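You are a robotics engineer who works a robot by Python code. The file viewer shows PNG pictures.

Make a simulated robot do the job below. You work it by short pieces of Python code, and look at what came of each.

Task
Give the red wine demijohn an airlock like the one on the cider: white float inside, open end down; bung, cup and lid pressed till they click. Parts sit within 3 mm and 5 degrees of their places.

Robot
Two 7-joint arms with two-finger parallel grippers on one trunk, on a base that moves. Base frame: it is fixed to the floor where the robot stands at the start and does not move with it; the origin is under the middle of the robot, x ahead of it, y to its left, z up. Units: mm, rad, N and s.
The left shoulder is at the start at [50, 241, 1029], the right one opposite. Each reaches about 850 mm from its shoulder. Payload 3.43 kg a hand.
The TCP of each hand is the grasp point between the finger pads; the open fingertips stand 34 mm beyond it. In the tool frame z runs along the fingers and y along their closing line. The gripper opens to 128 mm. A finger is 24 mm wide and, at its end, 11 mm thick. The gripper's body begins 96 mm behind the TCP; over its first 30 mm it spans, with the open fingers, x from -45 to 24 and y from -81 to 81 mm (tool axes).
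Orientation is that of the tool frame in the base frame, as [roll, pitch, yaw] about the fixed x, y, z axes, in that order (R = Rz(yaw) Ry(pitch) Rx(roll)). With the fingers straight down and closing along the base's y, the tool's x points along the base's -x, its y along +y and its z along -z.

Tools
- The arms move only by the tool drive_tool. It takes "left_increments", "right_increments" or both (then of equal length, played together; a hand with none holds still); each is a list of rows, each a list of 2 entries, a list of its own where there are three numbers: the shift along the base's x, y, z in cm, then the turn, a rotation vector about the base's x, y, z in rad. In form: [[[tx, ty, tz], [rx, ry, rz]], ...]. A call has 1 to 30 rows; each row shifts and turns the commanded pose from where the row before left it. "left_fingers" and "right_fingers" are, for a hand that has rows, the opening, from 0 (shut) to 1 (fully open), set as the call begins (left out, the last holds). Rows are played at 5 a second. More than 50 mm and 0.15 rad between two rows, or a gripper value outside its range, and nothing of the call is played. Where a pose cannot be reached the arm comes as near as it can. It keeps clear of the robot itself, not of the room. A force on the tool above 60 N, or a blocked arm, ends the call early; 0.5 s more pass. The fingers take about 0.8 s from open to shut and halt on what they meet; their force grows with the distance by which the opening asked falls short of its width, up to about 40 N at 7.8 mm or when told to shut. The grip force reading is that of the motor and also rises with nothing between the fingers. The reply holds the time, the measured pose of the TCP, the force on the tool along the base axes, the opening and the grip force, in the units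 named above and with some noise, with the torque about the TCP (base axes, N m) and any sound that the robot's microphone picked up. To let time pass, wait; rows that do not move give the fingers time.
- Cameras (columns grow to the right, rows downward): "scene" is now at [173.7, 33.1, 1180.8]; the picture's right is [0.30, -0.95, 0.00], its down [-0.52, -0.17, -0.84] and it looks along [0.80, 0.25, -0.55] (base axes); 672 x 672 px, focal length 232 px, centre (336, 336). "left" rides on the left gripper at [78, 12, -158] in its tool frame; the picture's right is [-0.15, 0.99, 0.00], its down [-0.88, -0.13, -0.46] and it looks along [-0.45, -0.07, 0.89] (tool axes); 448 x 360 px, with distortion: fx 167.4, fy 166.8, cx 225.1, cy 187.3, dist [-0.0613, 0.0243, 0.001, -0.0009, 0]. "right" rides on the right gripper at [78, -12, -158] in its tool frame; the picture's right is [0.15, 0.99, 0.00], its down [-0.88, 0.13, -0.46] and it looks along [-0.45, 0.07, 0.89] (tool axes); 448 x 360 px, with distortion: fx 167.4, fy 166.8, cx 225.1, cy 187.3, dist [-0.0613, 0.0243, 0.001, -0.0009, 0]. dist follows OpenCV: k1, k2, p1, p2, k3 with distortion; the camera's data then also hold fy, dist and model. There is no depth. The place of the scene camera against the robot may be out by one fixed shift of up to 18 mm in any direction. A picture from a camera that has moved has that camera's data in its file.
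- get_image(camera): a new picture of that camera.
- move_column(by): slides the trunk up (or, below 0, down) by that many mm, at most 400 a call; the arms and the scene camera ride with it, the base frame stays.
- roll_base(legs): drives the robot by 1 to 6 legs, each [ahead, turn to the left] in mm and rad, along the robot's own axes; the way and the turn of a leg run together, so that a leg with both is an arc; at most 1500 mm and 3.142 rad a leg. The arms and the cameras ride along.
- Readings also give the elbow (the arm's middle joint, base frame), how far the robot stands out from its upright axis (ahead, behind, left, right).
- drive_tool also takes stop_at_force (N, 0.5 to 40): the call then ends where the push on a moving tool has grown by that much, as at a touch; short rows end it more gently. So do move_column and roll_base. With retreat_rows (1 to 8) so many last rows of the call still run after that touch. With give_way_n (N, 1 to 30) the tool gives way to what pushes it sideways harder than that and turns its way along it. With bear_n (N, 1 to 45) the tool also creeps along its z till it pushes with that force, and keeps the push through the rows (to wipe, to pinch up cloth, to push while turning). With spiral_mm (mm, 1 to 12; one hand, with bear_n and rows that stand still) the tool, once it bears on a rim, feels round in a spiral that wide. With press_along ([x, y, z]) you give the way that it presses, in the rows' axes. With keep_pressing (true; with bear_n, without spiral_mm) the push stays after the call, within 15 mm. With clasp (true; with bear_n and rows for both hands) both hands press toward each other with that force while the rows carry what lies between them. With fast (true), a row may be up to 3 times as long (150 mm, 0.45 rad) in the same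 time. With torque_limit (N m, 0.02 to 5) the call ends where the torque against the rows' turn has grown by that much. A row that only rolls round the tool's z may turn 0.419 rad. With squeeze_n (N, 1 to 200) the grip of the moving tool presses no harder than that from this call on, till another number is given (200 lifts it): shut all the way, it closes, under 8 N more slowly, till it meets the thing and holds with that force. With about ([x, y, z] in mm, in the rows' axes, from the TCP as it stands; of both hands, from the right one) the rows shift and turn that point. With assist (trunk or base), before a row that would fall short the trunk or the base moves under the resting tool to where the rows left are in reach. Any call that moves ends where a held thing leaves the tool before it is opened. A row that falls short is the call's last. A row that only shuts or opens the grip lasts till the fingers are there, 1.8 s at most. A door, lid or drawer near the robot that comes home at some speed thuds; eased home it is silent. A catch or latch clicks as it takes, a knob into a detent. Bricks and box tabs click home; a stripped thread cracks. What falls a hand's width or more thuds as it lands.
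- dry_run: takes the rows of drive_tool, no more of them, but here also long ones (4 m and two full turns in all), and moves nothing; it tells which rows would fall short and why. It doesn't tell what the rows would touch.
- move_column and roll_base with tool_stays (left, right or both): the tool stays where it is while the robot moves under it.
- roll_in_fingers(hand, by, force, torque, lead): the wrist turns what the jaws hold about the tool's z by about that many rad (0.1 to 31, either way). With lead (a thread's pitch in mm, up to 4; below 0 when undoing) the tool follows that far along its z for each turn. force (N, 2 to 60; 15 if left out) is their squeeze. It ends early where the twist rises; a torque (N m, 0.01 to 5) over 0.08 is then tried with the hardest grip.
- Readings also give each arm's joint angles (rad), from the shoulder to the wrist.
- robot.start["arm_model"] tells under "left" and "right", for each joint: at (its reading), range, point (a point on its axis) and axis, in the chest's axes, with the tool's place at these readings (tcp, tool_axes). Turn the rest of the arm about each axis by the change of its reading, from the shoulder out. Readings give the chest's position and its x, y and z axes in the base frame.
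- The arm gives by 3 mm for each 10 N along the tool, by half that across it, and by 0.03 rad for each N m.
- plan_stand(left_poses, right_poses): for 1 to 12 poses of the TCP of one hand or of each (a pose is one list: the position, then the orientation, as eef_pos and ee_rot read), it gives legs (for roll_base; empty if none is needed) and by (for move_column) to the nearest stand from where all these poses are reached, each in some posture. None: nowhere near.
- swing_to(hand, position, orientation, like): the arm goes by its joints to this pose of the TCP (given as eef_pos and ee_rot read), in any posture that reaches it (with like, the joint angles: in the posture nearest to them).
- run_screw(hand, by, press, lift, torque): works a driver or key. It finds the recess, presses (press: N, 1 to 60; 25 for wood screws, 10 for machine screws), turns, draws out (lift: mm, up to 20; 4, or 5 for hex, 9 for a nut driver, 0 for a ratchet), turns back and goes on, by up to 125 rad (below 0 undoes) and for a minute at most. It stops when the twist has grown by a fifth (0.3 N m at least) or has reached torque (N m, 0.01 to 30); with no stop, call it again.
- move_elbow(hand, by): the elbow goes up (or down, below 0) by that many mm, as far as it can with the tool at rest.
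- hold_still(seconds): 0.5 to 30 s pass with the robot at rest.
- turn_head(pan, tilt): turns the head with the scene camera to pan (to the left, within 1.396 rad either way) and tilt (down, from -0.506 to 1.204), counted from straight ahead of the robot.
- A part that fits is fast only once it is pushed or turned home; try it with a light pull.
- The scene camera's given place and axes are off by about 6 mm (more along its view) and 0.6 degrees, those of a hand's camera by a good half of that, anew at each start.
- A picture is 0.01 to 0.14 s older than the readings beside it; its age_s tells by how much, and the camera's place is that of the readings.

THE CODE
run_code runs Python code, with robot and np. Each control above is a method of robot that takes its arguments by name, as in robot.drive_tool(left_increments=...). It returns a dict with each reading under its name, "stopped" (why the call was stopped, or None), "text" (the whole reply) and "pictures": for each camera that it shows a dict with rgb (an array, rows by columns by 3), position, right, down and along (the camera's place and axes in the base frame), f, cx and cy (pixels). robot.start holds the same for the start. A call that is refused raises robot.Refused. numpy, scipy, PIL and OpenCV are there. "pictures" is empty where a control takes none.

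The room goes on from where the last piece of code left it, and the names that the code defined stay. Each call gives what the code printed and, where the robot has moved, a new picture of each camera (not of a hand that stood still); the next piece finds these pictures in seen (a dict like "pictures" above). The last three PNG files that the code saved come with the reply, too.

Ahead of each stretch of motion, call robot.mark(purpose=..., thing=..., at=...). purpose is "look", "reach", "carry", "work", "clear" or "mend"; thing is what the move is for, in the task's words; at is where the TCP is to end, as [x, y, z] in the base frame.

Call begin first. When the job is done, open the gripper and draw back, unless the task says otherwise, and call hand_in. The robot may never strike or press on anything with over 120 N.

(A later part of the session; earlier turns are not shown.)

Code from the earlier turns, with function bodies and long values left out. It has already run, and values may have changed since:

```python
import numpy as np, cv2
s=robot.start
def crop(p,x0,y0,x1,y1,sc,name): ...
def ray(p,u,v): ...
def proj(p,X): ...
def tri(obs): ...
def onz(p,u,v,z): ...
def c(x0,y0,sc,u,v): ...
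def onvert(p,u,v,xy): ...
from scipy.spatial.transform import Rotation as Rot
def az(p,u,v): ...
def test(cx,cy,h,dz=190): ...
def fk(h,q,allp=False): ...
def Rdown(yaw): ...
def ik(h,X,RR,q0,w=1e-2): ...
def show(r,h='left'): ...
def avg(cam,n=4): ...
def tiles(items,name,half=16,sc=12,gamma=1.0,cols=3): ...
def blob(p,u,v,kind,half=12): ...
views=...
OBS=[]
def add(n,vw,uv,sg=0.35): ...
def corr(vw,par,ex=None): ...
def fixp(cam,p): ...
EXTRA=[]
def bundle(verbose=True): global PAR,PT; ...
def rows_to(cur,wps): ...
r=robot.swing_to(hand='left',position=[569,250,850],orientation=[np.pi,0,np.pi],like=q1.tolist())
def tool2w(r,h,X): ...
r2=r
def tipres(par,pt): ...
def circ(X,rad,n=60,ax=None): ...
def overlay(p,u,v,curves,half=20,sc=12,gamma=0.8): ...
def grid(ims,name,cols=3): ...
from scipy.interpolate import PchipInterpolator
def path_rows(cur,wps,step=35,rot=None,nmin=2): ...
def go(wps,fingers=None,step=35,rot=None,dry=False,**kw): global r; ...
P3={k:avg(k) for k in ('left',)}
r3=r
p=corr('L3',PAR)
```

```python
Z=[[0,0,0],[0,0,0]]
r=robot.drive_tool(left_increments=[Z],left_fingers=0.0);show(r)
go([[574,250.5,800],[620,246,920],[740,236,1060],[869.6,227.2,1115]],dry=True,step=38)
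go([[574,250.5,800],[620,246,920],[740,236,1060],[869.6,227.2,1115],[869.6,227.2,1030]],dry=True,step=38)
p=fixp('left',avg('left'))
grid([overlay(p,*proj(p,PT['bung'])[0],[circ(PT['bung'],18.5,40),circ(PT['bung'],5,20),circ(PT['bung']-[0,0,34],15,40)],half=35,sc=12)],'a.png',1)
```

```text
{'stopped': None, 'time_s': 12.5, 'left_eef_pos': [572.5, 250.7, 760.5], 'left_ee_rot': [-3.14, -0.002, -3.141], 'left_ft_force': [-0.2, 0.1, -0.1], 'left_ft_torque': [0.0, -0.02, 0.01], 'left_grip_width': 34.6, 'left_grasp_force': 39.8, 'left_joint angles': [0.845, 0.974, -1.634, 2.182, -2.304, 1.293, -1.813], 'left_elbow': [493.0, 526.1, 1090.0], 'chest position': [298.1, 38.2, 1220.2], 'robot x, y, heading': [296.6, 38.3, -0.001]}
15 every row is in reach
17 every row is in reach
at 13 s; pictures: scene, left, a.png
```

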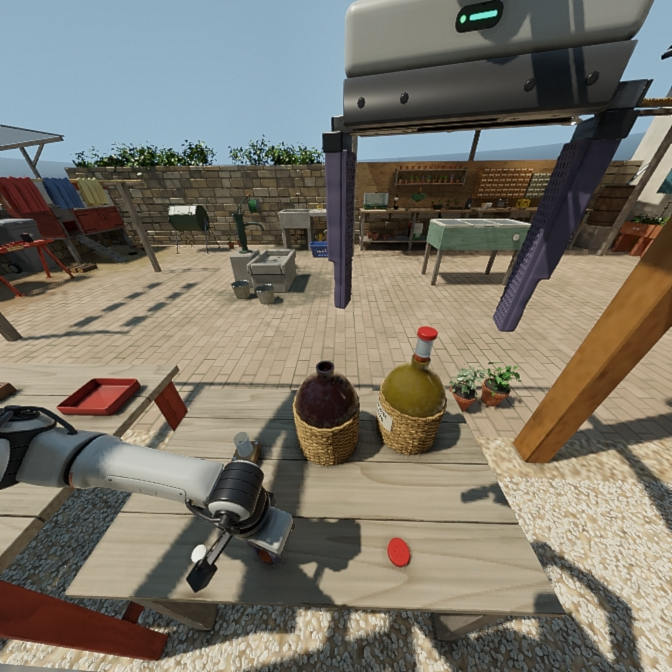

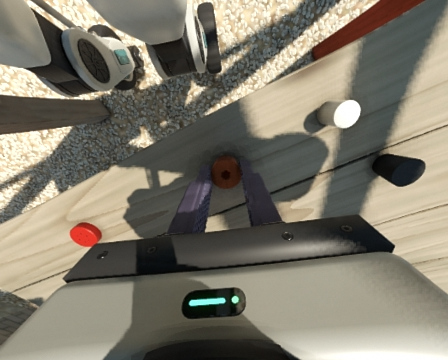

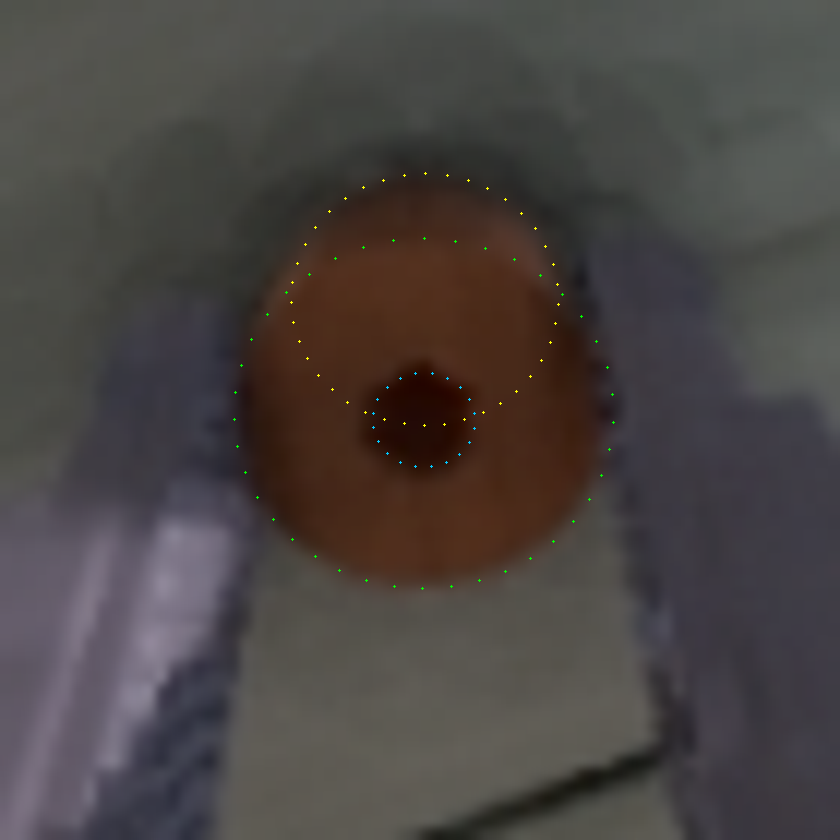

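```python
rg_bung=r
robot.mark(purpose='carry',thing='bung',at=[869.6,227.2,1050])
go([[574,250.5,800],[620,246,920],[740,236,1060],[869.6,227.2,1110]],step=38)
P4={k:avg(k) for k in ('scene','left','right')};r4=r
for k,v in (('S4','scene'),('L4','left'),('R4','right')): views[k]=(v,P4[v])
def held(r,rg,X):  # where a point X (world, at grasp time) is now
    Rg=Rot.from_euler('xyz',rg['left_ee_rot']);return tool2w(r,'left',Rg.inv().apply(np.array(X)-rg['left_eef_pos']))
def view3(names,curves,ctr,name='a.png',halfs=(36,30,24),px=640):
    ims=[]
    for vw,hf in zip(names,halfs):
        p=corr(vw,PAR);uv=proj(p,ctr)[0];print(vw,'origin',np.round(uv).astype(int)-hf,'scale',px/(2*hf))
        im=overlay(p,*uv,curves,half=hf,sc=int(np.ceil(px/(2*hf))),gamma=.65);ims.append(cv2.resize(im,(px,px),interpolation=cv2.INTER_AREA))
    grid(ims,name,2 if len(ims)>1 else 1)
B=held(r,rg_bung,PT['bung']);print(B)
view3(['L4','S4','R4'],[circ(PT['neck'],23,40),circ(PT['neck'],17,40),circ(B,18.5,40),circ(B-[0,0,34],15,40)],PT['neck']+[0,0,45],halfs=(32,40,32))
```

```text
{'stopped': None, 'time_s': 16.1, 'left_eef_pos': [869.9, 227.3, 1110.4], 'left_ee_rot': [-3.141, 0.004, 3.141], 'left_ft_force': [-0.5, -1.1, -0.8], 'left_ft_torque': [0.01, -0.03, -0.02], 'left_grip_width': 34.6, 'left_grasp_force': 40.2, 'left_joint angles': [1.744, 0.454, -1.443, 1.121, -1.518, 1.819, -2.457], 'left_elbow': [631.0, 394.6, 1275.3], 'chest position': [297.5, 38.5, 1220.0], 'robot x, y, heading': [296.6, 38.3, -0.001]}
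["left joints allow a turn about the tool's z of: [0.524, -5.411]"]
[ 870.33409489  227.53074662 1089.3912438 ]
L4 origin [193 129] scale 10.0
S4 origin [284 312] scale 8.0
R4 origin [239 179] scale 10.0
at 16 s; pictures: scene, left, a.png
```

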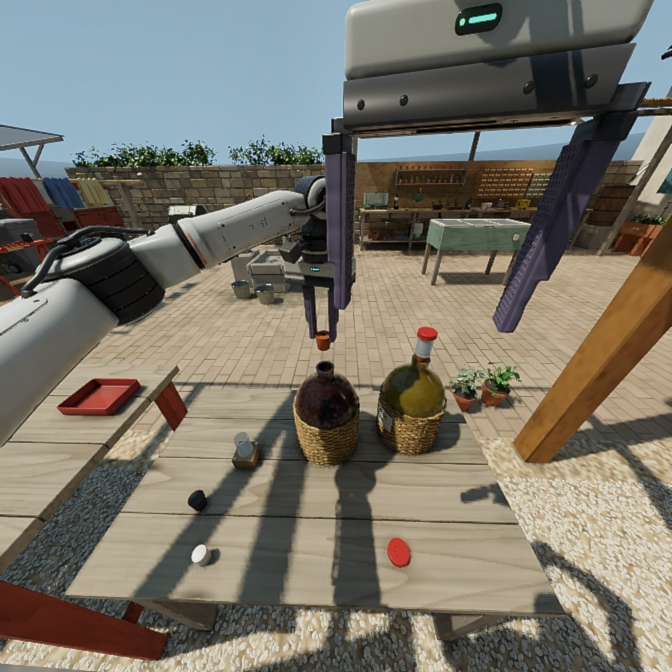

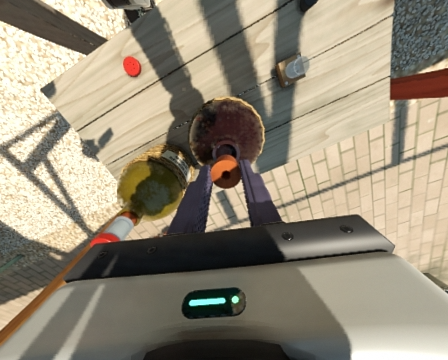

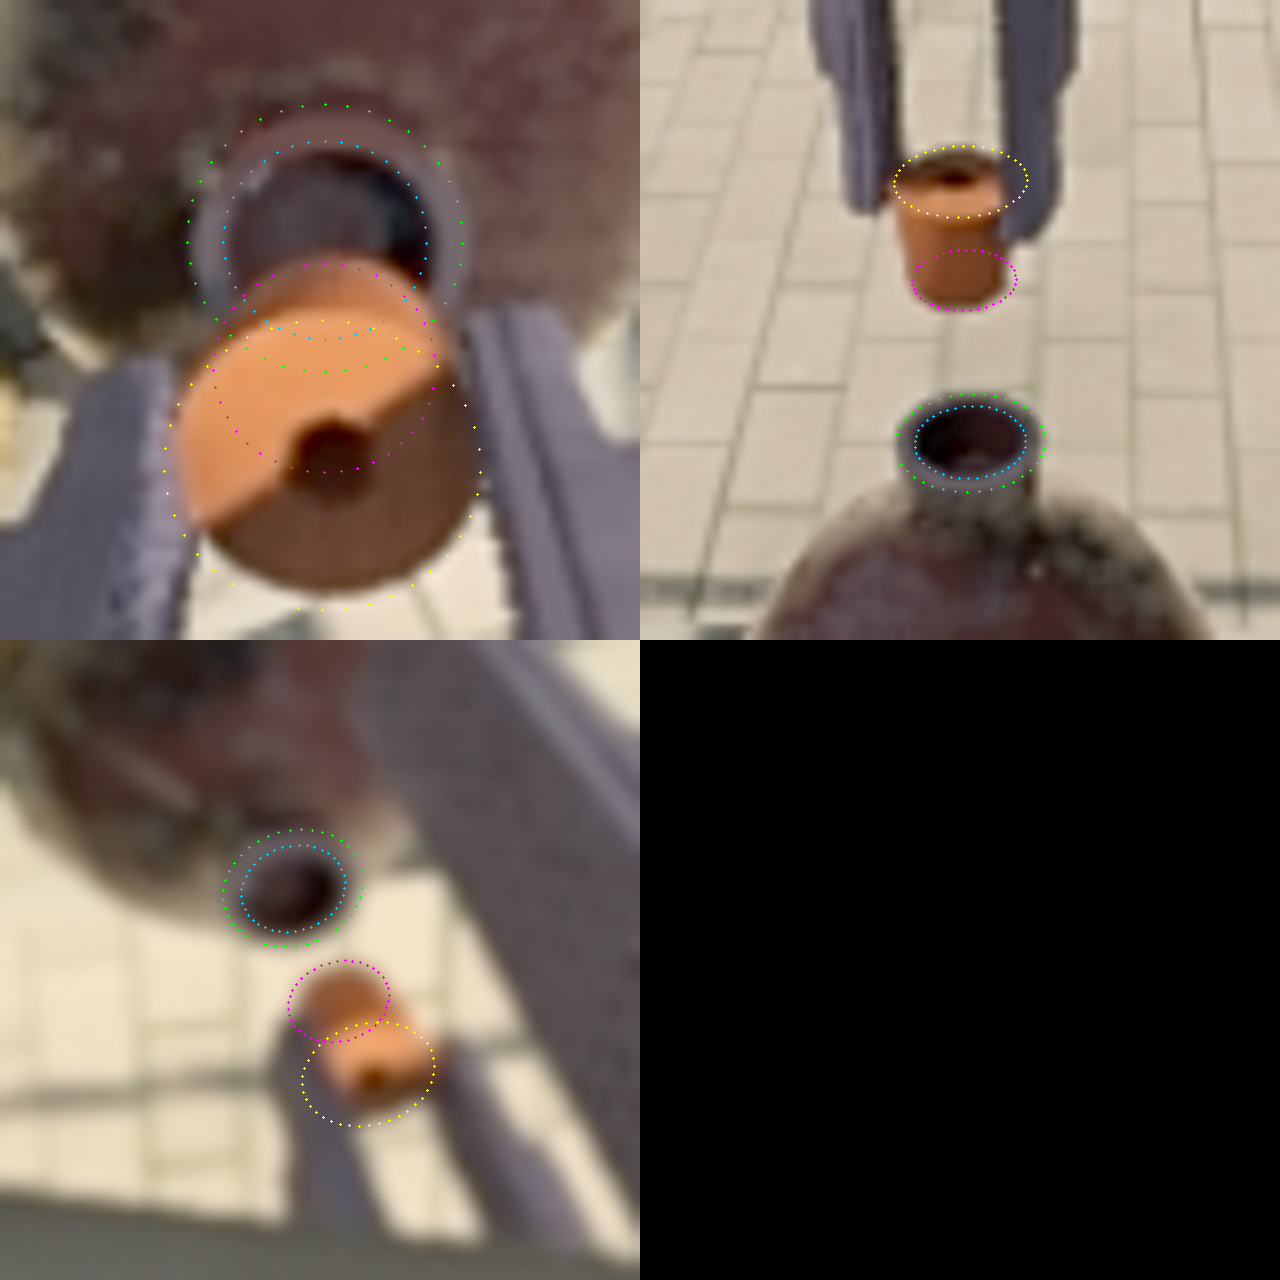

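```python
for nm,rr in (('L2',r2),('L3',r3),('L4',r4)):
    p=views[nm][1];Rg=Rot.from_euler('xyz',rr['left_ee_rot'])
    print(nm,Rg.inv().apply(p['position']-rr['left_eef_pos']).round(2),Rg.inv().apply(p['along']).round(4),Rg.inv().apply(p['right']).round(4),p['position'])
for i in range(5):
    g=robot.get_image(camera='left');print(g.keys() if i==0 else '',g['pictures']['left']['position'],g['pictures']['left']['along'],g.get('left_eef_pos'),g.get('left_ee_rot'))
tiles([(P4['left'],226,160),(P4['left'],294,70),(P4['left'],132,66),(P4['left'],112,235)],'a.png',half=30,sc=11,gamma=.7,cols=2)
```

```text
L2 [  79.42   11.88 -157.8 ] [-0.451 -0.067  0.89 ] [-0.1491  0.9888 -0.0011] [ 490.3  263.4 1008.1]
L3 [  78.51   11.29 -159.16] [-0.45   -0.066   0.8905] [-1.464e-01  9.893e-01 -6.000e-04] [494.3 262.1 920. ]
L4 [  79.17   13.06 -158.73] [-0.4487 -0.0678  0.8911] [-0.1475  0.9891  0.001 ] [ 790.1  240.5 1268.8]
dict_keys(['stopped', 'text', 'taken', 'pictures']) [ 790.1  240.5 1268.8] [ 0.4522 -0.0686 -0.8893] None None
 [ 790.1  240.5 1268.8] [ 0.4522 -0.0686 -0.8893] None None
 [ 790.1  240.5 1268.8] [ 0.4522 -0.0686 -0.8893] None None
 [ 790.1  240.5 1268.8] [ 0.4522 -0.0686 -0.8893] None None
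 [ 790.1  240.5 1268.8] [ 0.4522 -0.0686 -0.8893] None None
tile 0 origin 196 130
tile 1 origin 264 40
tile 2 origin 102 36
tile 3 origin 82 205
at 16 s; pictures: a.png
```

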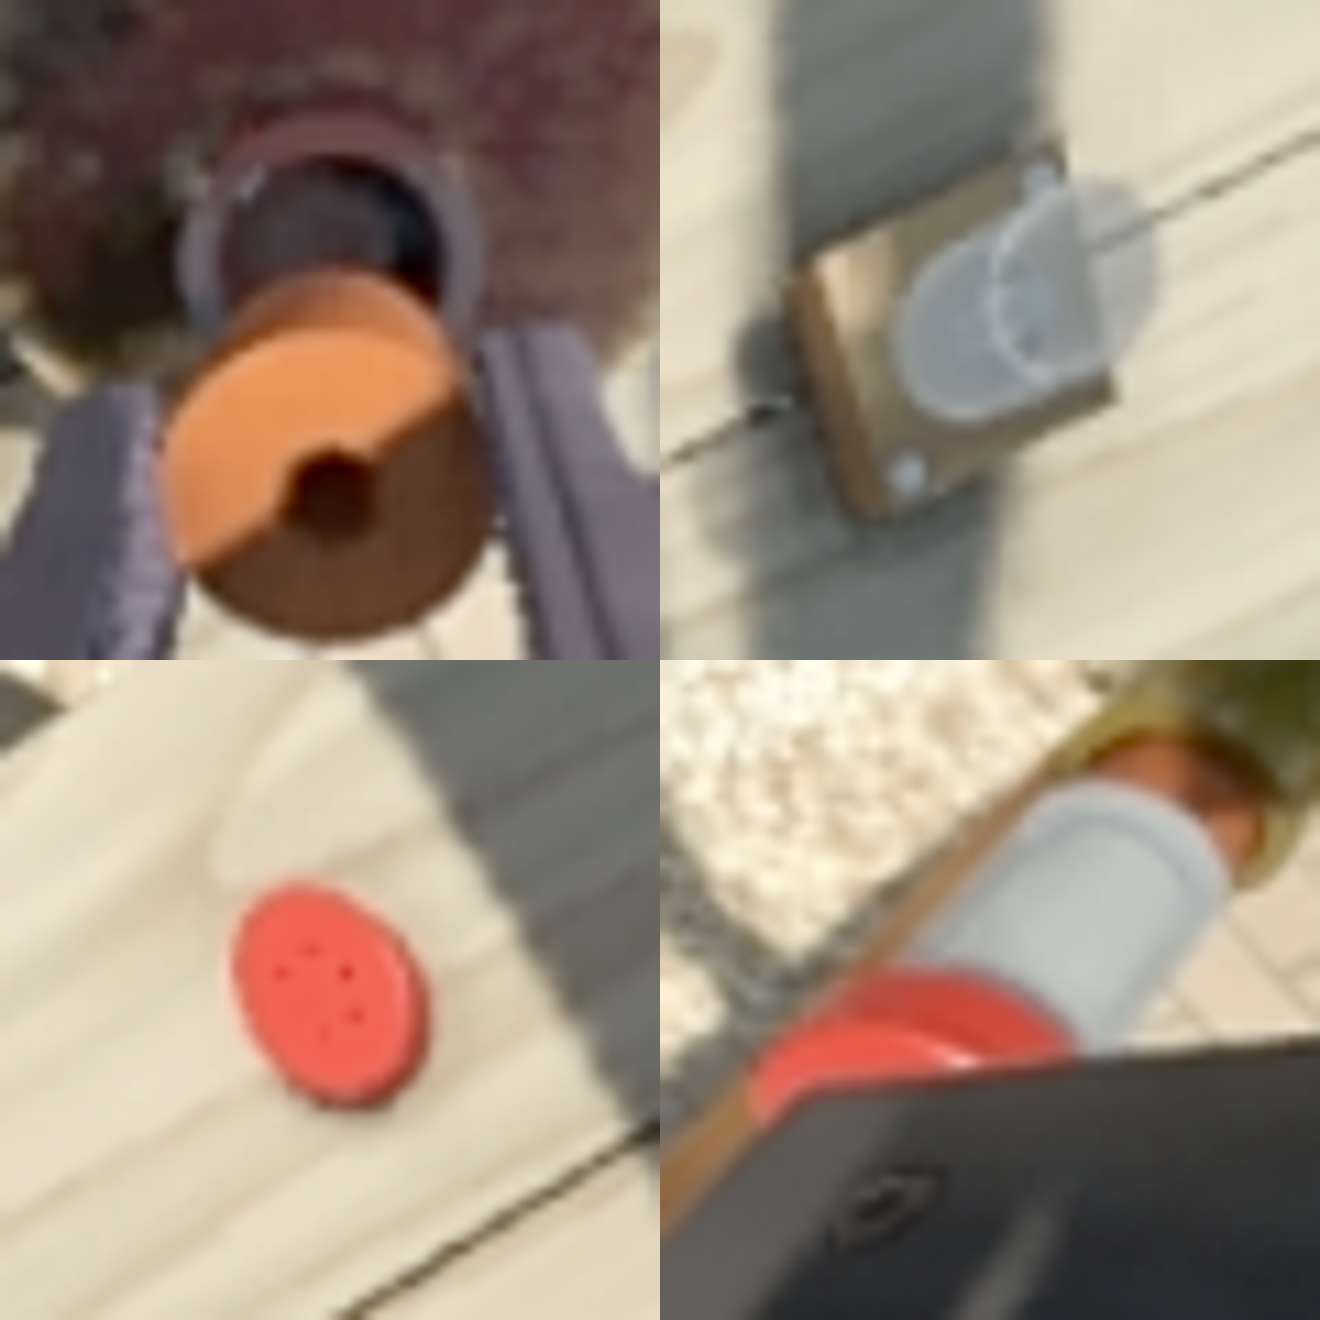

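```python
add('neck','L4',c(196,130,11,331,264),.3);add('neck','S4',c(284,312,8,968-640,441),.3);add('neck','R4',c(239,179,10,291,893-640),.4)
add('hb','L4',c(196,130,11,331,493),.25);add('hb','S4',c(284,312,8,955-640,179),.3);add('hb','R4',c(239,179,10,374,1079-640),.3)
add('lid','L4',c(102,36,11,318,995-660),.3)
add('scrA','L4',c(264,40,11,1040-660,181));add('scrB','L4',c(264,40,11,906-660,474));add('cuptop','L4',c(264,40,11,1076-660,280),.4)
add('cupbot','L4',c(264,40,11,970-660,334),.5);add('cupbot','S1',c(227,429,12,216,243),.6);add('cupbot','L1',c(230,138,12,198,184),.6);add('cupbot','R1',c(291,137,12,192,206),.6)
EXTRA[:]=[tipres,lambda par,pt:(pt['hb'][2]-pt['bung'][2]-349.6)/1.0,lambda par,pt:(pt['cupbot'][:2]-pt['cuptop'][:2])/0.7]
bundle()
p=corr('L4',PAR)
for dz in(-2,0,2): print(onz(p,*c(196,130,11,331,264),PT['neck'][2]+dz)-onz(p,*c(196,130,11,331,493),PT['hb'][2]))
```

```text
scene [ 0.4  8.3 -6.5] [ 0.0048 -0.004  -0.0013]
left [1.2 2.9 0.6] [-0.0055 -0.0077  0.0036]
right [4.  0.9 2.7] [-0.0076 -0.0024 -0.0022]
bung [572.6 250.9 740. ] [0.9 0.4 2.3]
cidlid [ 965.7    5.5 1081.2] [4.5 1.1 3.2]
cupbot [740.9 427.4 741.3] [1.2 1.2 3.5]
cuptop [740.7 427.5 799.5] [1.1 1.1 2.8]
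flo [524.6 384.6 736.9] [0.9 0.8 2.3]
hb [ 868.7  228.8 1090.2] [1.  0.4 2.3]
lid [659.   -7.4 716.4] [1.  0.7 2.2]
neck [871.3 228.1 993.2] [1.1 0.5 2.4]
scrA [712.3 442.3 738.2] [1.1 1.  2.6]
scrB [769.5 411.6 738.1] [1.2 1.1 2.8]
tFL [401.  602.8 700.6] [1.3 2.7 3.6]
rms 0.78 [('lid', 'L0', [-0.4, 0.8]), ('tFL', 'L0', [-1.5, -0.1]), ('bung', 'L2', [-0.6, 0.4]), ('flo', 'L2', [-0.5, 0.2]), ('lid', 'L3', [0.2, -0.6])]
[  3.5  -0.8 -99. ]
[  2.9  -0.8 -97. ]
[  2.3  -0.7 -95. ]
at 16 s; pictures: none, as the robot has not moved
```

```python
def rel(wps,**kw): 
    b=np.array(r['left_eef_pos']);return go([b+np.array(w) for w in wps],**kw)
robot.mark(purpose='carry',thing='bung',at=[872.3,226.6,1051])
rel([[2.8,-0.8,-35],[2.8,-0.8,-59]],step=20)
P5={k:avg(k,3) for k in ('scene','left','right')};r5=r
for k,v in (('S5','scene'),('L5','left'),('R5','right')): views[k]=(v,P5[v])
B=PT['hb']+(P5['left']['position']-P4['left']['position']);print(B)
view3(['L5','S5','R5'],[circ(PT['neck'],23,40),circ(PT['neck'],17,40),circ(B,18.5,40),circ(B-[0,0,34],15,40)],PT['neck']+[0,0,18],halfs=(32,20,16))
```

```text
{'stopped': None, 'time_s': 17.3, 'left_eef_pos': [871.3, 227.0, 1051.4], 'left_ee_rot': [-3.141, 0.004, -3.141], 'left_ft_force': [-0.4, -1.0, 0.4], 'left_ft_torque': [0.0, 0.01, 0.01], 'left_grip_width': 34.6, 'left_grasp_force': 40.1, 'left_joint angles': [1.644, 0.475, -1.471, 1.169, -1.564, 1.716, -2.442], 'left_elbow': [634.9, 401.5, 1241.6], 'chest position': [297.5, 38.4, 1220.0], 'robot x, y, heading': [296.6, 38.3, -0.001]}
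["left joints allow a turn about the tool's z of: [0.524, -5.411]"]
[ 872.50092359  227.02957721 1030.88206971]
L5 origin [194 135] scale 10.0
S5 origin [304 341] scale 16.0
R5 origin [253 191] scale 20.0
at 17 s; pictures: scene, left, a.png
```

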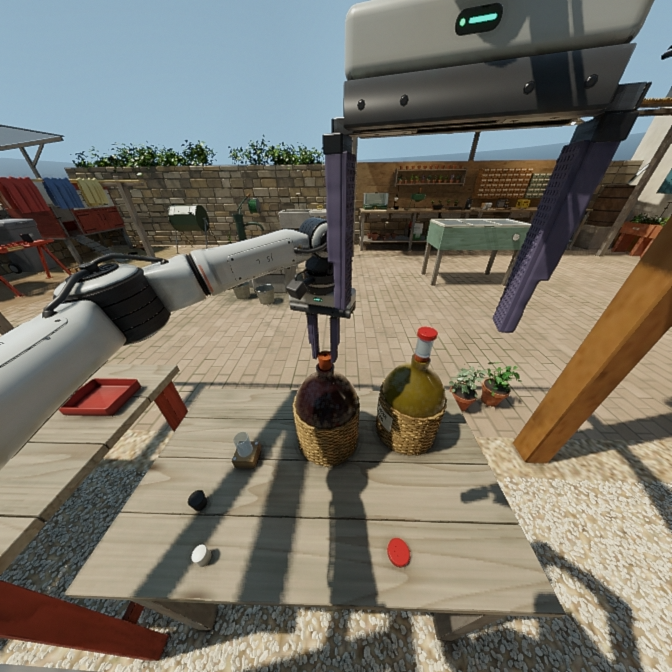

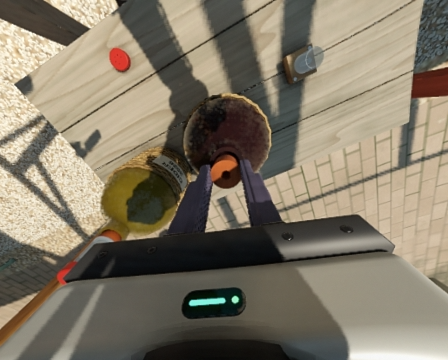

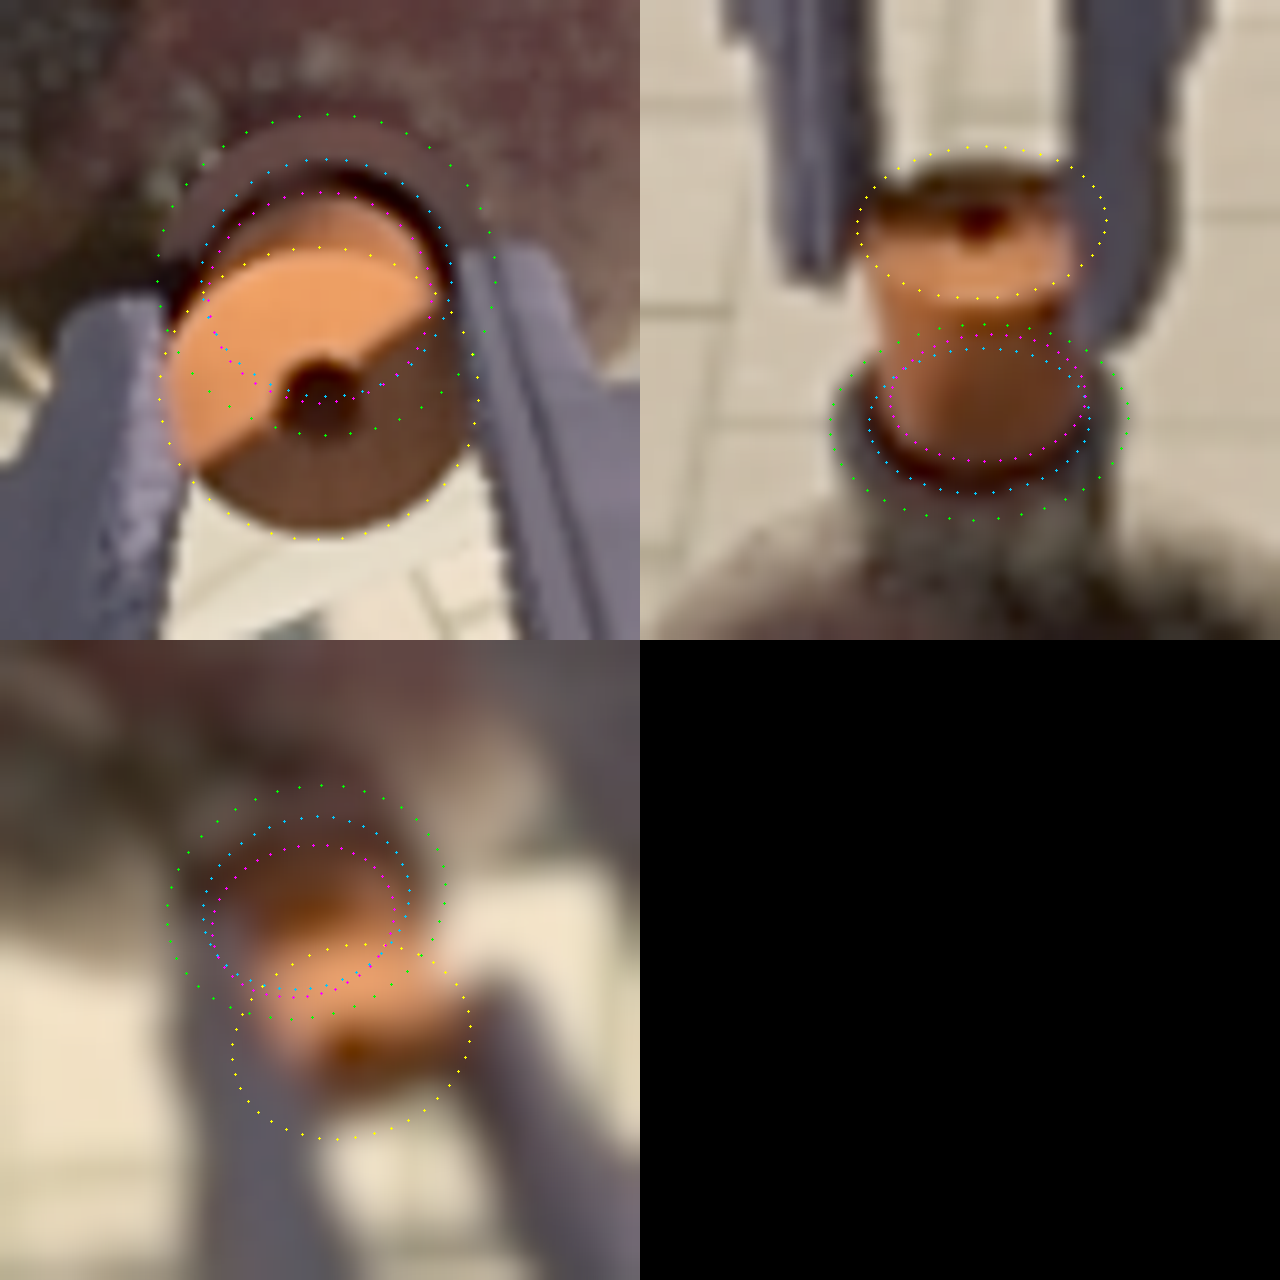

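```python
def drive(rows,**kw):
    global r
    r=robot.drive_tool(left_increments=rows,**kw);show(r)
    print([l for l in r['text'].split('\n') if l.split(':')[0] not in s]);return r
robot.mark(purpose='work',thing='bung',at=[872,227,1030])
drive([[[0,0.005,-0.3],[0,0,0]]]*10,stop_at_force=25)
P6={k:avg(k,3) for k in ('scene','left')};r6=r
for k,v in (('S6','scene'),('L6','left')): views[k]=(v,P6[v])
B=PT['hb']+(P6['left']['position']-P4['left']['position']);print(B)
view3(['L6','S6'],[circ(PT['neck'],23,40),circ(PT['neck'],17,40),circ(B,18.5,40)],PT['neck']+[0,0,18],halfs=(32,20,16))
```

```text
{'stopped': None, 'time_s': 19.5, 'left_eef_pos': [871.7, 227.6, 1031.4], 'left_ee_rot': [3.139, 0.006, -3.141], 'left_ft_force': [-1.6, 4.3, 16.3], 'left_ft_torque': [0.16, 0.08, -0.04], 'left_grip_width': 34.6, 'left_grasp_force': 40.1, 'left_joint angles': [1.609, 0.485, -1.484, 1.187, -1.585, 1.679, -2.436], 'left_elbow': [634.2, 405.4, 1231.8], 'chest position': [295.3, 37.5, 1220.8], 'robot x, y, heading': [296.6, 38.3, 0.001]}
["left joints allow a turn about the tool's z of: [0.524, -5.411]", 'heard: snap']
[ 871.20092359  226.72957721 1009.48206971]
L6 origin [194 142] scale 10.0
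S6 origin [305 341] scale 16.0
at 20 s; pictures: scene, left, a.png
```

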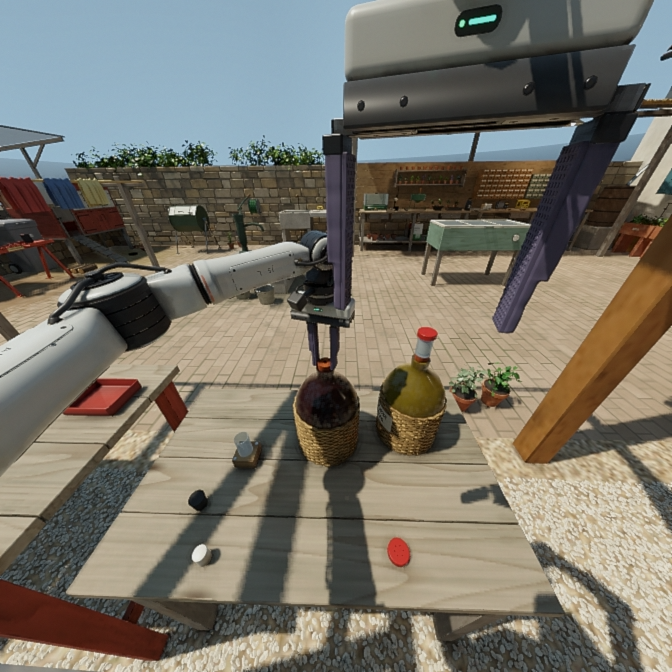

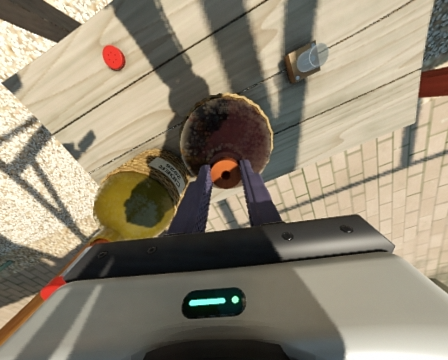

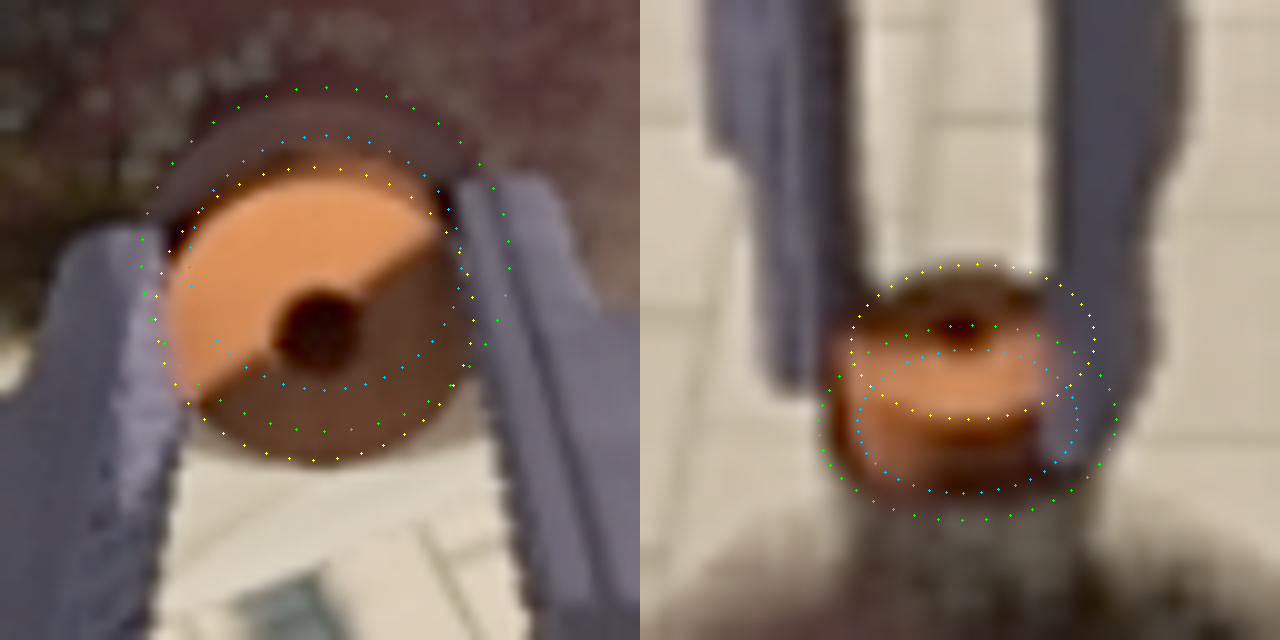

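```python
robot.mark(purpose='work',thing='bung',at=[871.7,227.6,1033])
drive([[[0,0,0.25],[0,0,0]]]*2)
fz=r['left_ft_force'][2]
if fz>-2:
    d=min((fz+4.5)*0.6,9)
    drive([[[0,0,d/30],[0,0,0]]]*3)
```

```text
{'stopped': None, 'time_s': 20.1, 'left_eef_pos': [871.7, 227.5, 1031.5], 'left_ee_rot': [3.141, 0.006, -3.141], 'left_ft_force': [-1.7, 3.4, 6.9], 'left_ft_torque': [0.06, -0.09, -0.05], 'left_grip_width': 34.6, 'left_grasp_force': 40.0, 'left_joint angles': [1.611, 0.487, -1.482, 1.19, -1.583, 1.681, -2.435], 'left_elbow': [633.1, 405.2, 1231.3], 'chest position': [296.6, 38.2, 1218.8], 'robot x, y, heading': [296.6, 38.3, -0.001]}
["left joints allow a turn about the tool's z of: [0.524, -5.411]"]
{'stopped': None, 'time_s': 20.9, 'left_eef_pos': [871.8, 227.6, 1031.5], 'left_ee_rot': [3.141, 0.003, 3.141], 'left_ft_force': [-2.2, 1.4, -3.9], 'left_ft_torque': [-0.01, -0.07, -0.03], 'left_grip_width': 34.6, 'left_grasp_force': 40.0, 'left_joint angles': [1.611, 0.487, -1.482, 1.19, -1.58, 1.682, -2.435], 'left_elbow': [633.1, 405.2, 1231.3], 'chest position': [298.3, 38.3, 1220.9], 'robot x, y, heading': [296.6, 38.3, -0.001]}
["left joints allow a turn about the tool's z of: [0.524, -5.411]"]
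at 21 s; pictures: scene
```

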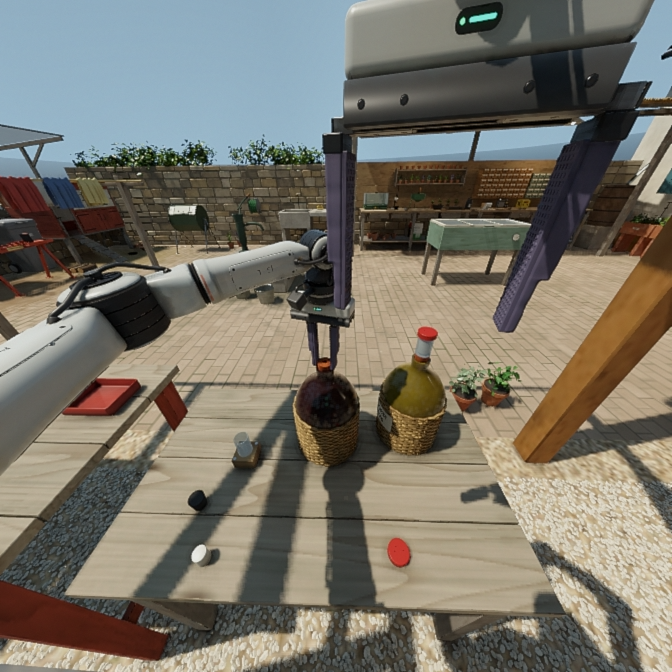

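```python
rb_seat=r
robot.mark(purpose='clear',thing='bung',at=[870,232,1070])
r=robot.drive_tool(left_increments=[Z],left_fingers=0.5);show(r)
robot.mark(purpose='reach',thing='cup',at=[740.7,427.5,805])
go([[870,230,1062],[835,300,1062],[765,400,970],[740.7,427.5,872]],step=36)
P7={k:avg(k,3) for k in ('scene','left','right')};r7=r
for k,v in (('S7','scene'),('L7','left'),('R7','right')): views[k]=(v,P7[v])
view3(['L7','S7'],[circ(PT['cuptop'],19,40),circ(PT['cupbot'],19,40)],PT['cuptop']-[0,0,30],halfs=(36,32,16))
BT=np.array([871.3,228.1,1010.3])
view3(['S7','R7'],[circ(PT['neck'],23,40),circ(BT,18,40),circ(BT,5,20)],BT,name='b.png',halfs=(16,16))
```

```text
{'stopped': None, 'time_s': 21.8, 'left_eef_pos': [872.3, 225.9, 1034.1], 'left_ee_rot': [-3.141, 0.005, 3.14], 'left_ft_force': [0.3, -0.3, -0.9], 'left_ft_torque': [0.0, 0.01, 0.03], 'left_grip_width': 63.4, 'left_grasp_force': 0.1, 'left_joint angles': [1.614, 0.483, -1.48, 1.185, -1.578, 1.686, -2.436], 'left_elbow': [632.2, 408.5, 1234.1], 'chest position': [298.2, 38.1, 1221.1], 'robot x, y, heading': [296.6, 38.3, -0.001]}
{'stopped': None, 'time_s': 24.5, 'left_eef_pos': [739.4, 427.6, 871.6], 'left_ee_rot': [-3.141, 0.003, 3.141], 'left_ft_force': [0.6, -1.0, -0.6], 'left_ft_torque': [-0.03, 0.04, -0.02], 'left_grip_width': 63.4, 'left_grasp_force': 0.0, 'left_joint angles': [1.316, 1.187, -1.593, 1.702, -1.702, 1.328, -2.608], 'left_elbow': [479.4, 558.7, 1180.0], 'chest position': [296.9, 37.1, 1216.8], 'robot x, y, heading': [296.6, 38.3, -0.001]}
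["left joints allow a turn about the tool's z of: [0.349, -5.585]"]
L7 origin [189 119] scale 8.88888888888889
S7 origin [211 411] scale 10.0
S7 origin [308 344] scale 20.0
R7 origin [253 191] scale 20.0
at 25 s; pictures: scene, left, a.png, b.png
```

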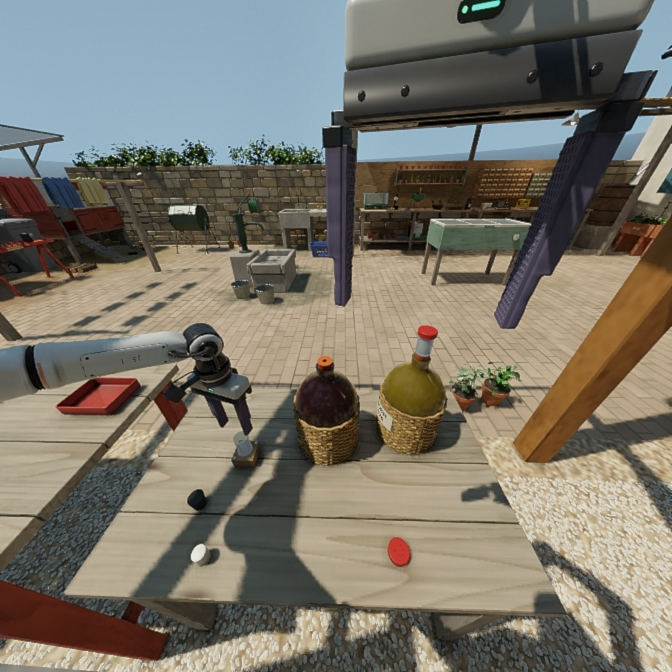

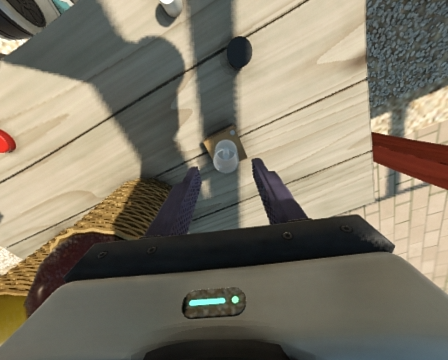

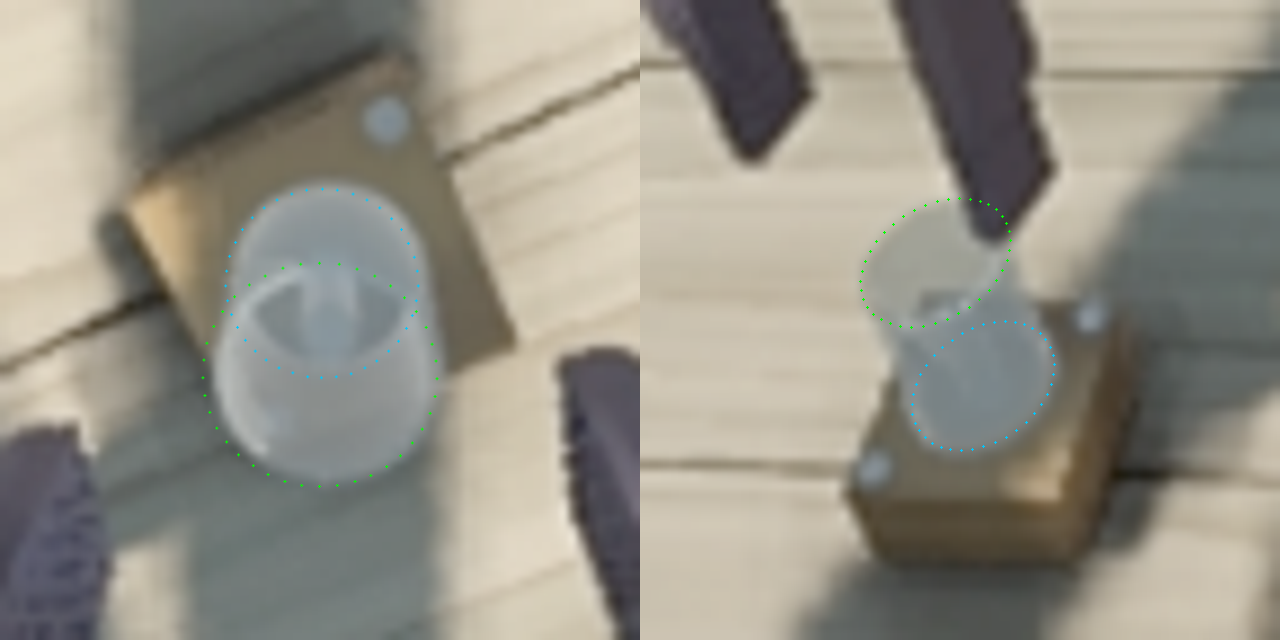

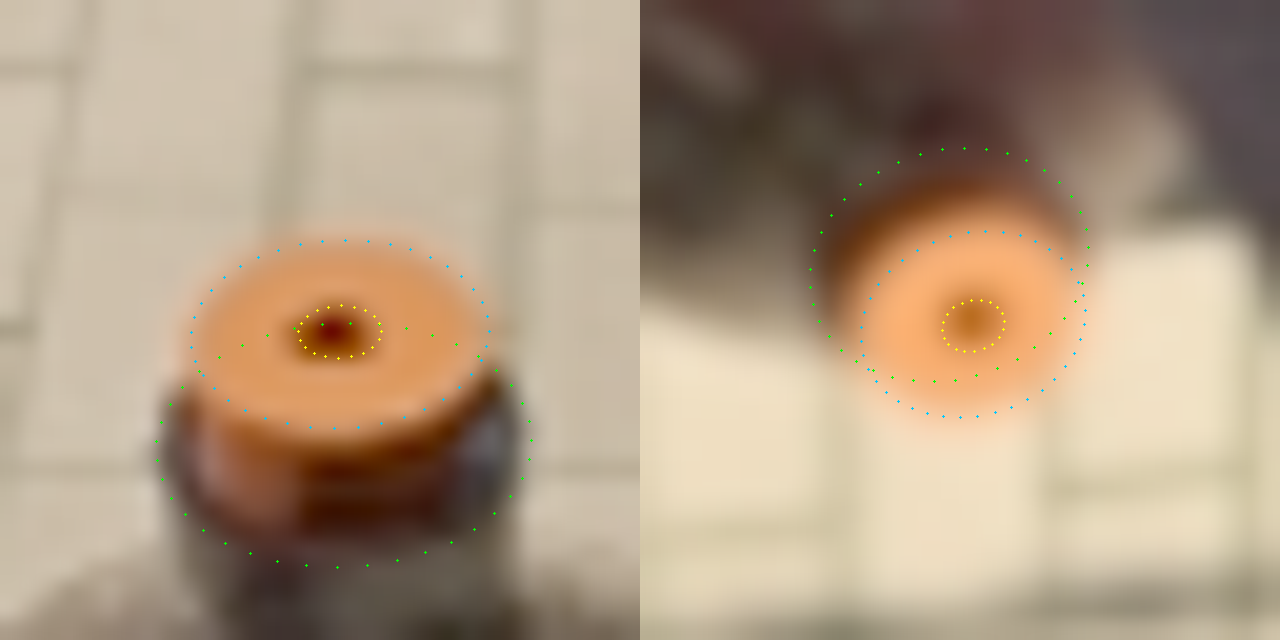

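```python
k=640/72
add('cuptop','L7',c(189,119,k,328,375),.3);add('cupbot','L7',c(189,119,k,329,280),.4);add('scrA','L7',c(189,119,k,386,120),.3)
add('scrA','S7',c(211,411,10,875-640,468),.4);add('scrB','S7',c(211,411,10,1091-640,317),.4)
add('bt','S7',c(308,344,20,334,333),.3);add('bt','R7',c(253,191,20,972-640,320),.4);add('bt','L6',c(194,142,10,318,333),.4)
EXTRA.append(lambda par,pt:(pt['bt'][:2]-pt['neck'][:2])/0.4)
bundle()
ct=(PT['cuptop']*2+PT['cupbot'])/3
robot.mark(purpose='reach',thing='cup',at=[ct[0],ct[1],805.5])
go([[ct[0],ct[1],845],[ct[0],ct[1],805.5]],step=22)
P8={k:avg(k,3) for k in ('left',)};r8=r;views['L8']=('left',P8['left'])
view3(['L8'],[circ(PT['cuptop'],19,40),circ(PT['cupbot'],19,40)],PT['cuptop']-[0,0,30],halfs=(45,),px=900)
```

```text
scene [ 2.   7.  -5.5] [ 0.0024 -0.0066 -0.0006]
left [1.  2.9 0.5] [-0.0056 -0.0071  0.004 ]
right [3.4 1.3 2.7] [-0.0073 -0.0014 -0.0023]
bt [ 871.6  227.7 1010.8] [1.1 0.5 2.4]
bung [572.6 250.9 740. ] [0.9 0.4 2.2]
cidlid [ 968.6    5.6 1079.3] [4.4 1.  3.1]
cupbot [741.  428.8 738.8] [1.  0.6 3. ]
cuptop [740.8 428.8 798.1] [1.  0.5 2.4]
flo [524.6 384.7 736.9] [0.9 0.8 2.3]
hb [ 868.8  228.8 1090.2] [1.  0.4 2.3]
lid [659.   -7.3 716.4] [1.  0.7 2.2]
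neck [871.5 227.9 993. ] [1.1 0.5 2.3]
scrA [712.4 443.9 736.4] [1.  0.6 2.4]
scrB [769.4 412.3 737.4] [1.2 1.  2.7]
tFL [400.2 602.3 701.9] [1.3 2.8 3.6]
rms 0.81 [('lid', 'L0', [-0.4, 0.8]), ('tFL', 'L0', [-1.5, -0.3]), ('bung', 'L2', [-0.6, 0.4]), ('flo', 'L2', [-0.5, 0.1]), ('lid', 'L3', [0.2, -0.5])]
{'stopped': None, 'time_s': 25.8, 'left_eef_pos': [743.7, 430.2, 805.5], 'left_ee_rot': [-3.141, 0.003, 3.141], 'left_ft_force': [0.5, 0.4, -0.8], 'left_ft_torque': [-0.01, -0.02, 0.01], 'left_grip_width': 63.4, 'left_grasp_force': 0.0, 'left_joint angles': [1.21, 1.11, -1.656, 1.578, -1.747, 1.164, -2.627], 'left_elbow': [496.3, 549.1, 1163.0], 'chest position': [299.1, 37.9, 1218.9], 'robot x, y, heading': [296.6, 38.3, -0.001]}
["left joints allow a turn about the tool's z of: [0.349, -5.585]"]
L8 origin [179 124] scale 10.0
at 26 s; pictures: scene, left, a.png
```

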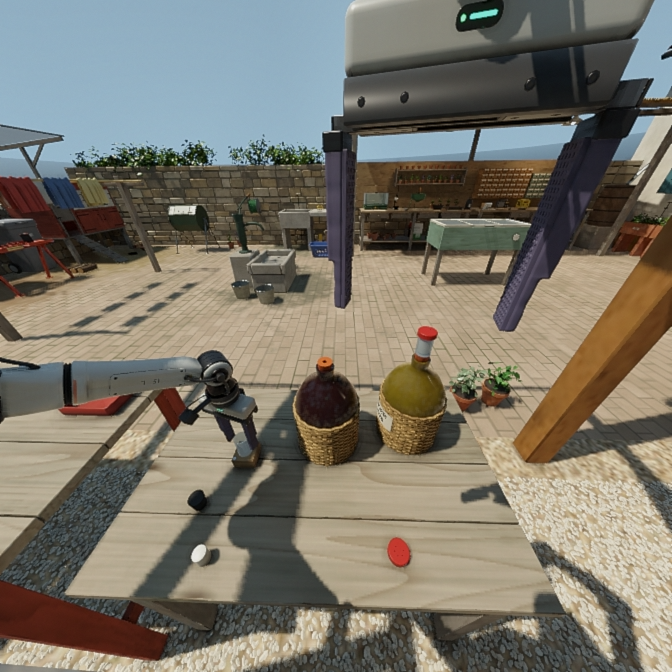

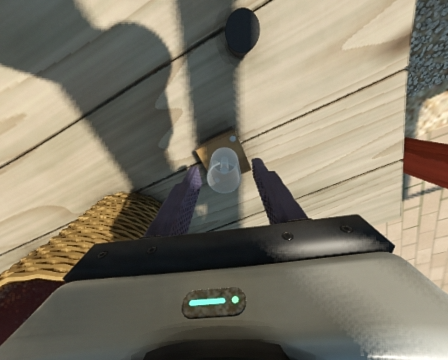

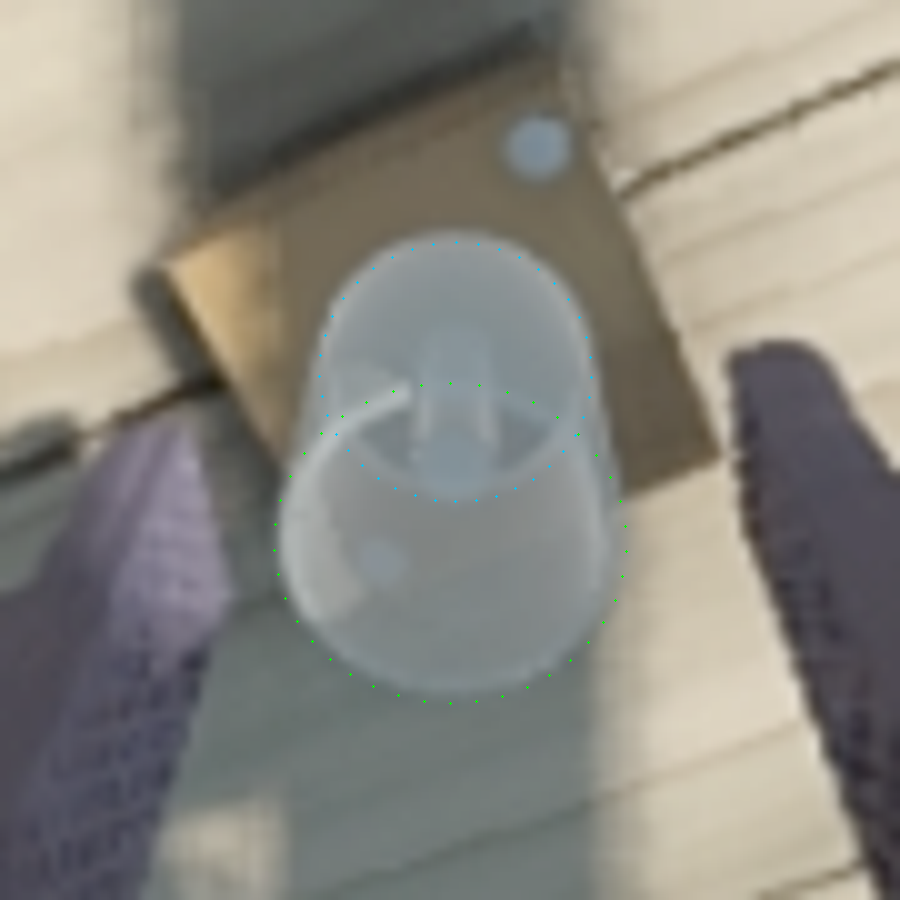

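```python
def toolxy(p,u,v,zt):
    # pixel -> tool-frame point at tool depth zt, by the calibrated mount of the left camera
    o,d=ray(CAMT,u,v);return (o+d*(zt-o[2])/d[2]).round(2)
p=corr('L2',PAR);Rg=Rot.from_euler('xyz',r2['left_ee_rot'])
CAMT=dict(p);CAMT['position']=Rg.inv().apply(p['position']-r2['left_eef_pos'])
for k_ in('right','down','along'):CAMT[k_]=Rg.inv().apply(p[k_])
print(CAMT['position'])
print('bung in hand',toolxy(0,225.6,174.3,20.7))
a=toolxy(0,*c(179,124,10,448,540),7.5);b=toolxy(0,*c(179,124,10,455,363),66);print(a,b)
m=(a+b)/2
drive([[[-m[0]/10,m[1]/10,0],[0,0,0]],Z,Z,Z,Z,Z,Z],left_fingers=0.0,squeeze_n=25)
P9={k:avg(k,3) for k in ('left',)};r9=r;views['L9']=('left',P9['left'])
view3(['L9'],[circ(PT['cuptop'],19,40),circ(PT['cupbot'],19,40)],PT['cuptop']-[0,0,30],halfs=(45,),px=900)
```

```text
[  76.46921158   12.45339824 -158.64957065]
bung in hand [ 1.33  0.57 20.7 ]
[ 3.51 -1.61  7.5 ] [ 4.46 -1.23 66.  ]
{'stopped': None, 'time_s': 27.3, 'left_eef_pos': [738.6, 427.3, 804.2], 'left_ee_rot': [3.14, 0.004, 3.14], 'left_ft_force': [0.2, -0.4, 0.1], 'left_ft_torque': [0.0, -0.01, 0.0], 'left_grip_width': 36.9, 'left_grasp_force': 22.6, 'left_joint angles': [1.206, 1.119, -1.658, 1.6, -1.758, 1.162, -2.615], 'left_elbow': [489.0, 549.1, 1162.3], 'chest position': [299.1, 37.9, 1218.9], 'robot x, y, heading': [296.6, 38.3, -0.001]}
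['left_mean force: [-0.18, 0.09, -0.07]', 'right_mean force: [0.15, 0.28, 0.2]', "left joints allow a turn about the tool's z of: [0.349, -5.585]"]
L9 origin [182 126] scale 10.0
at 27 s; pictures: scene, left, a.png
```

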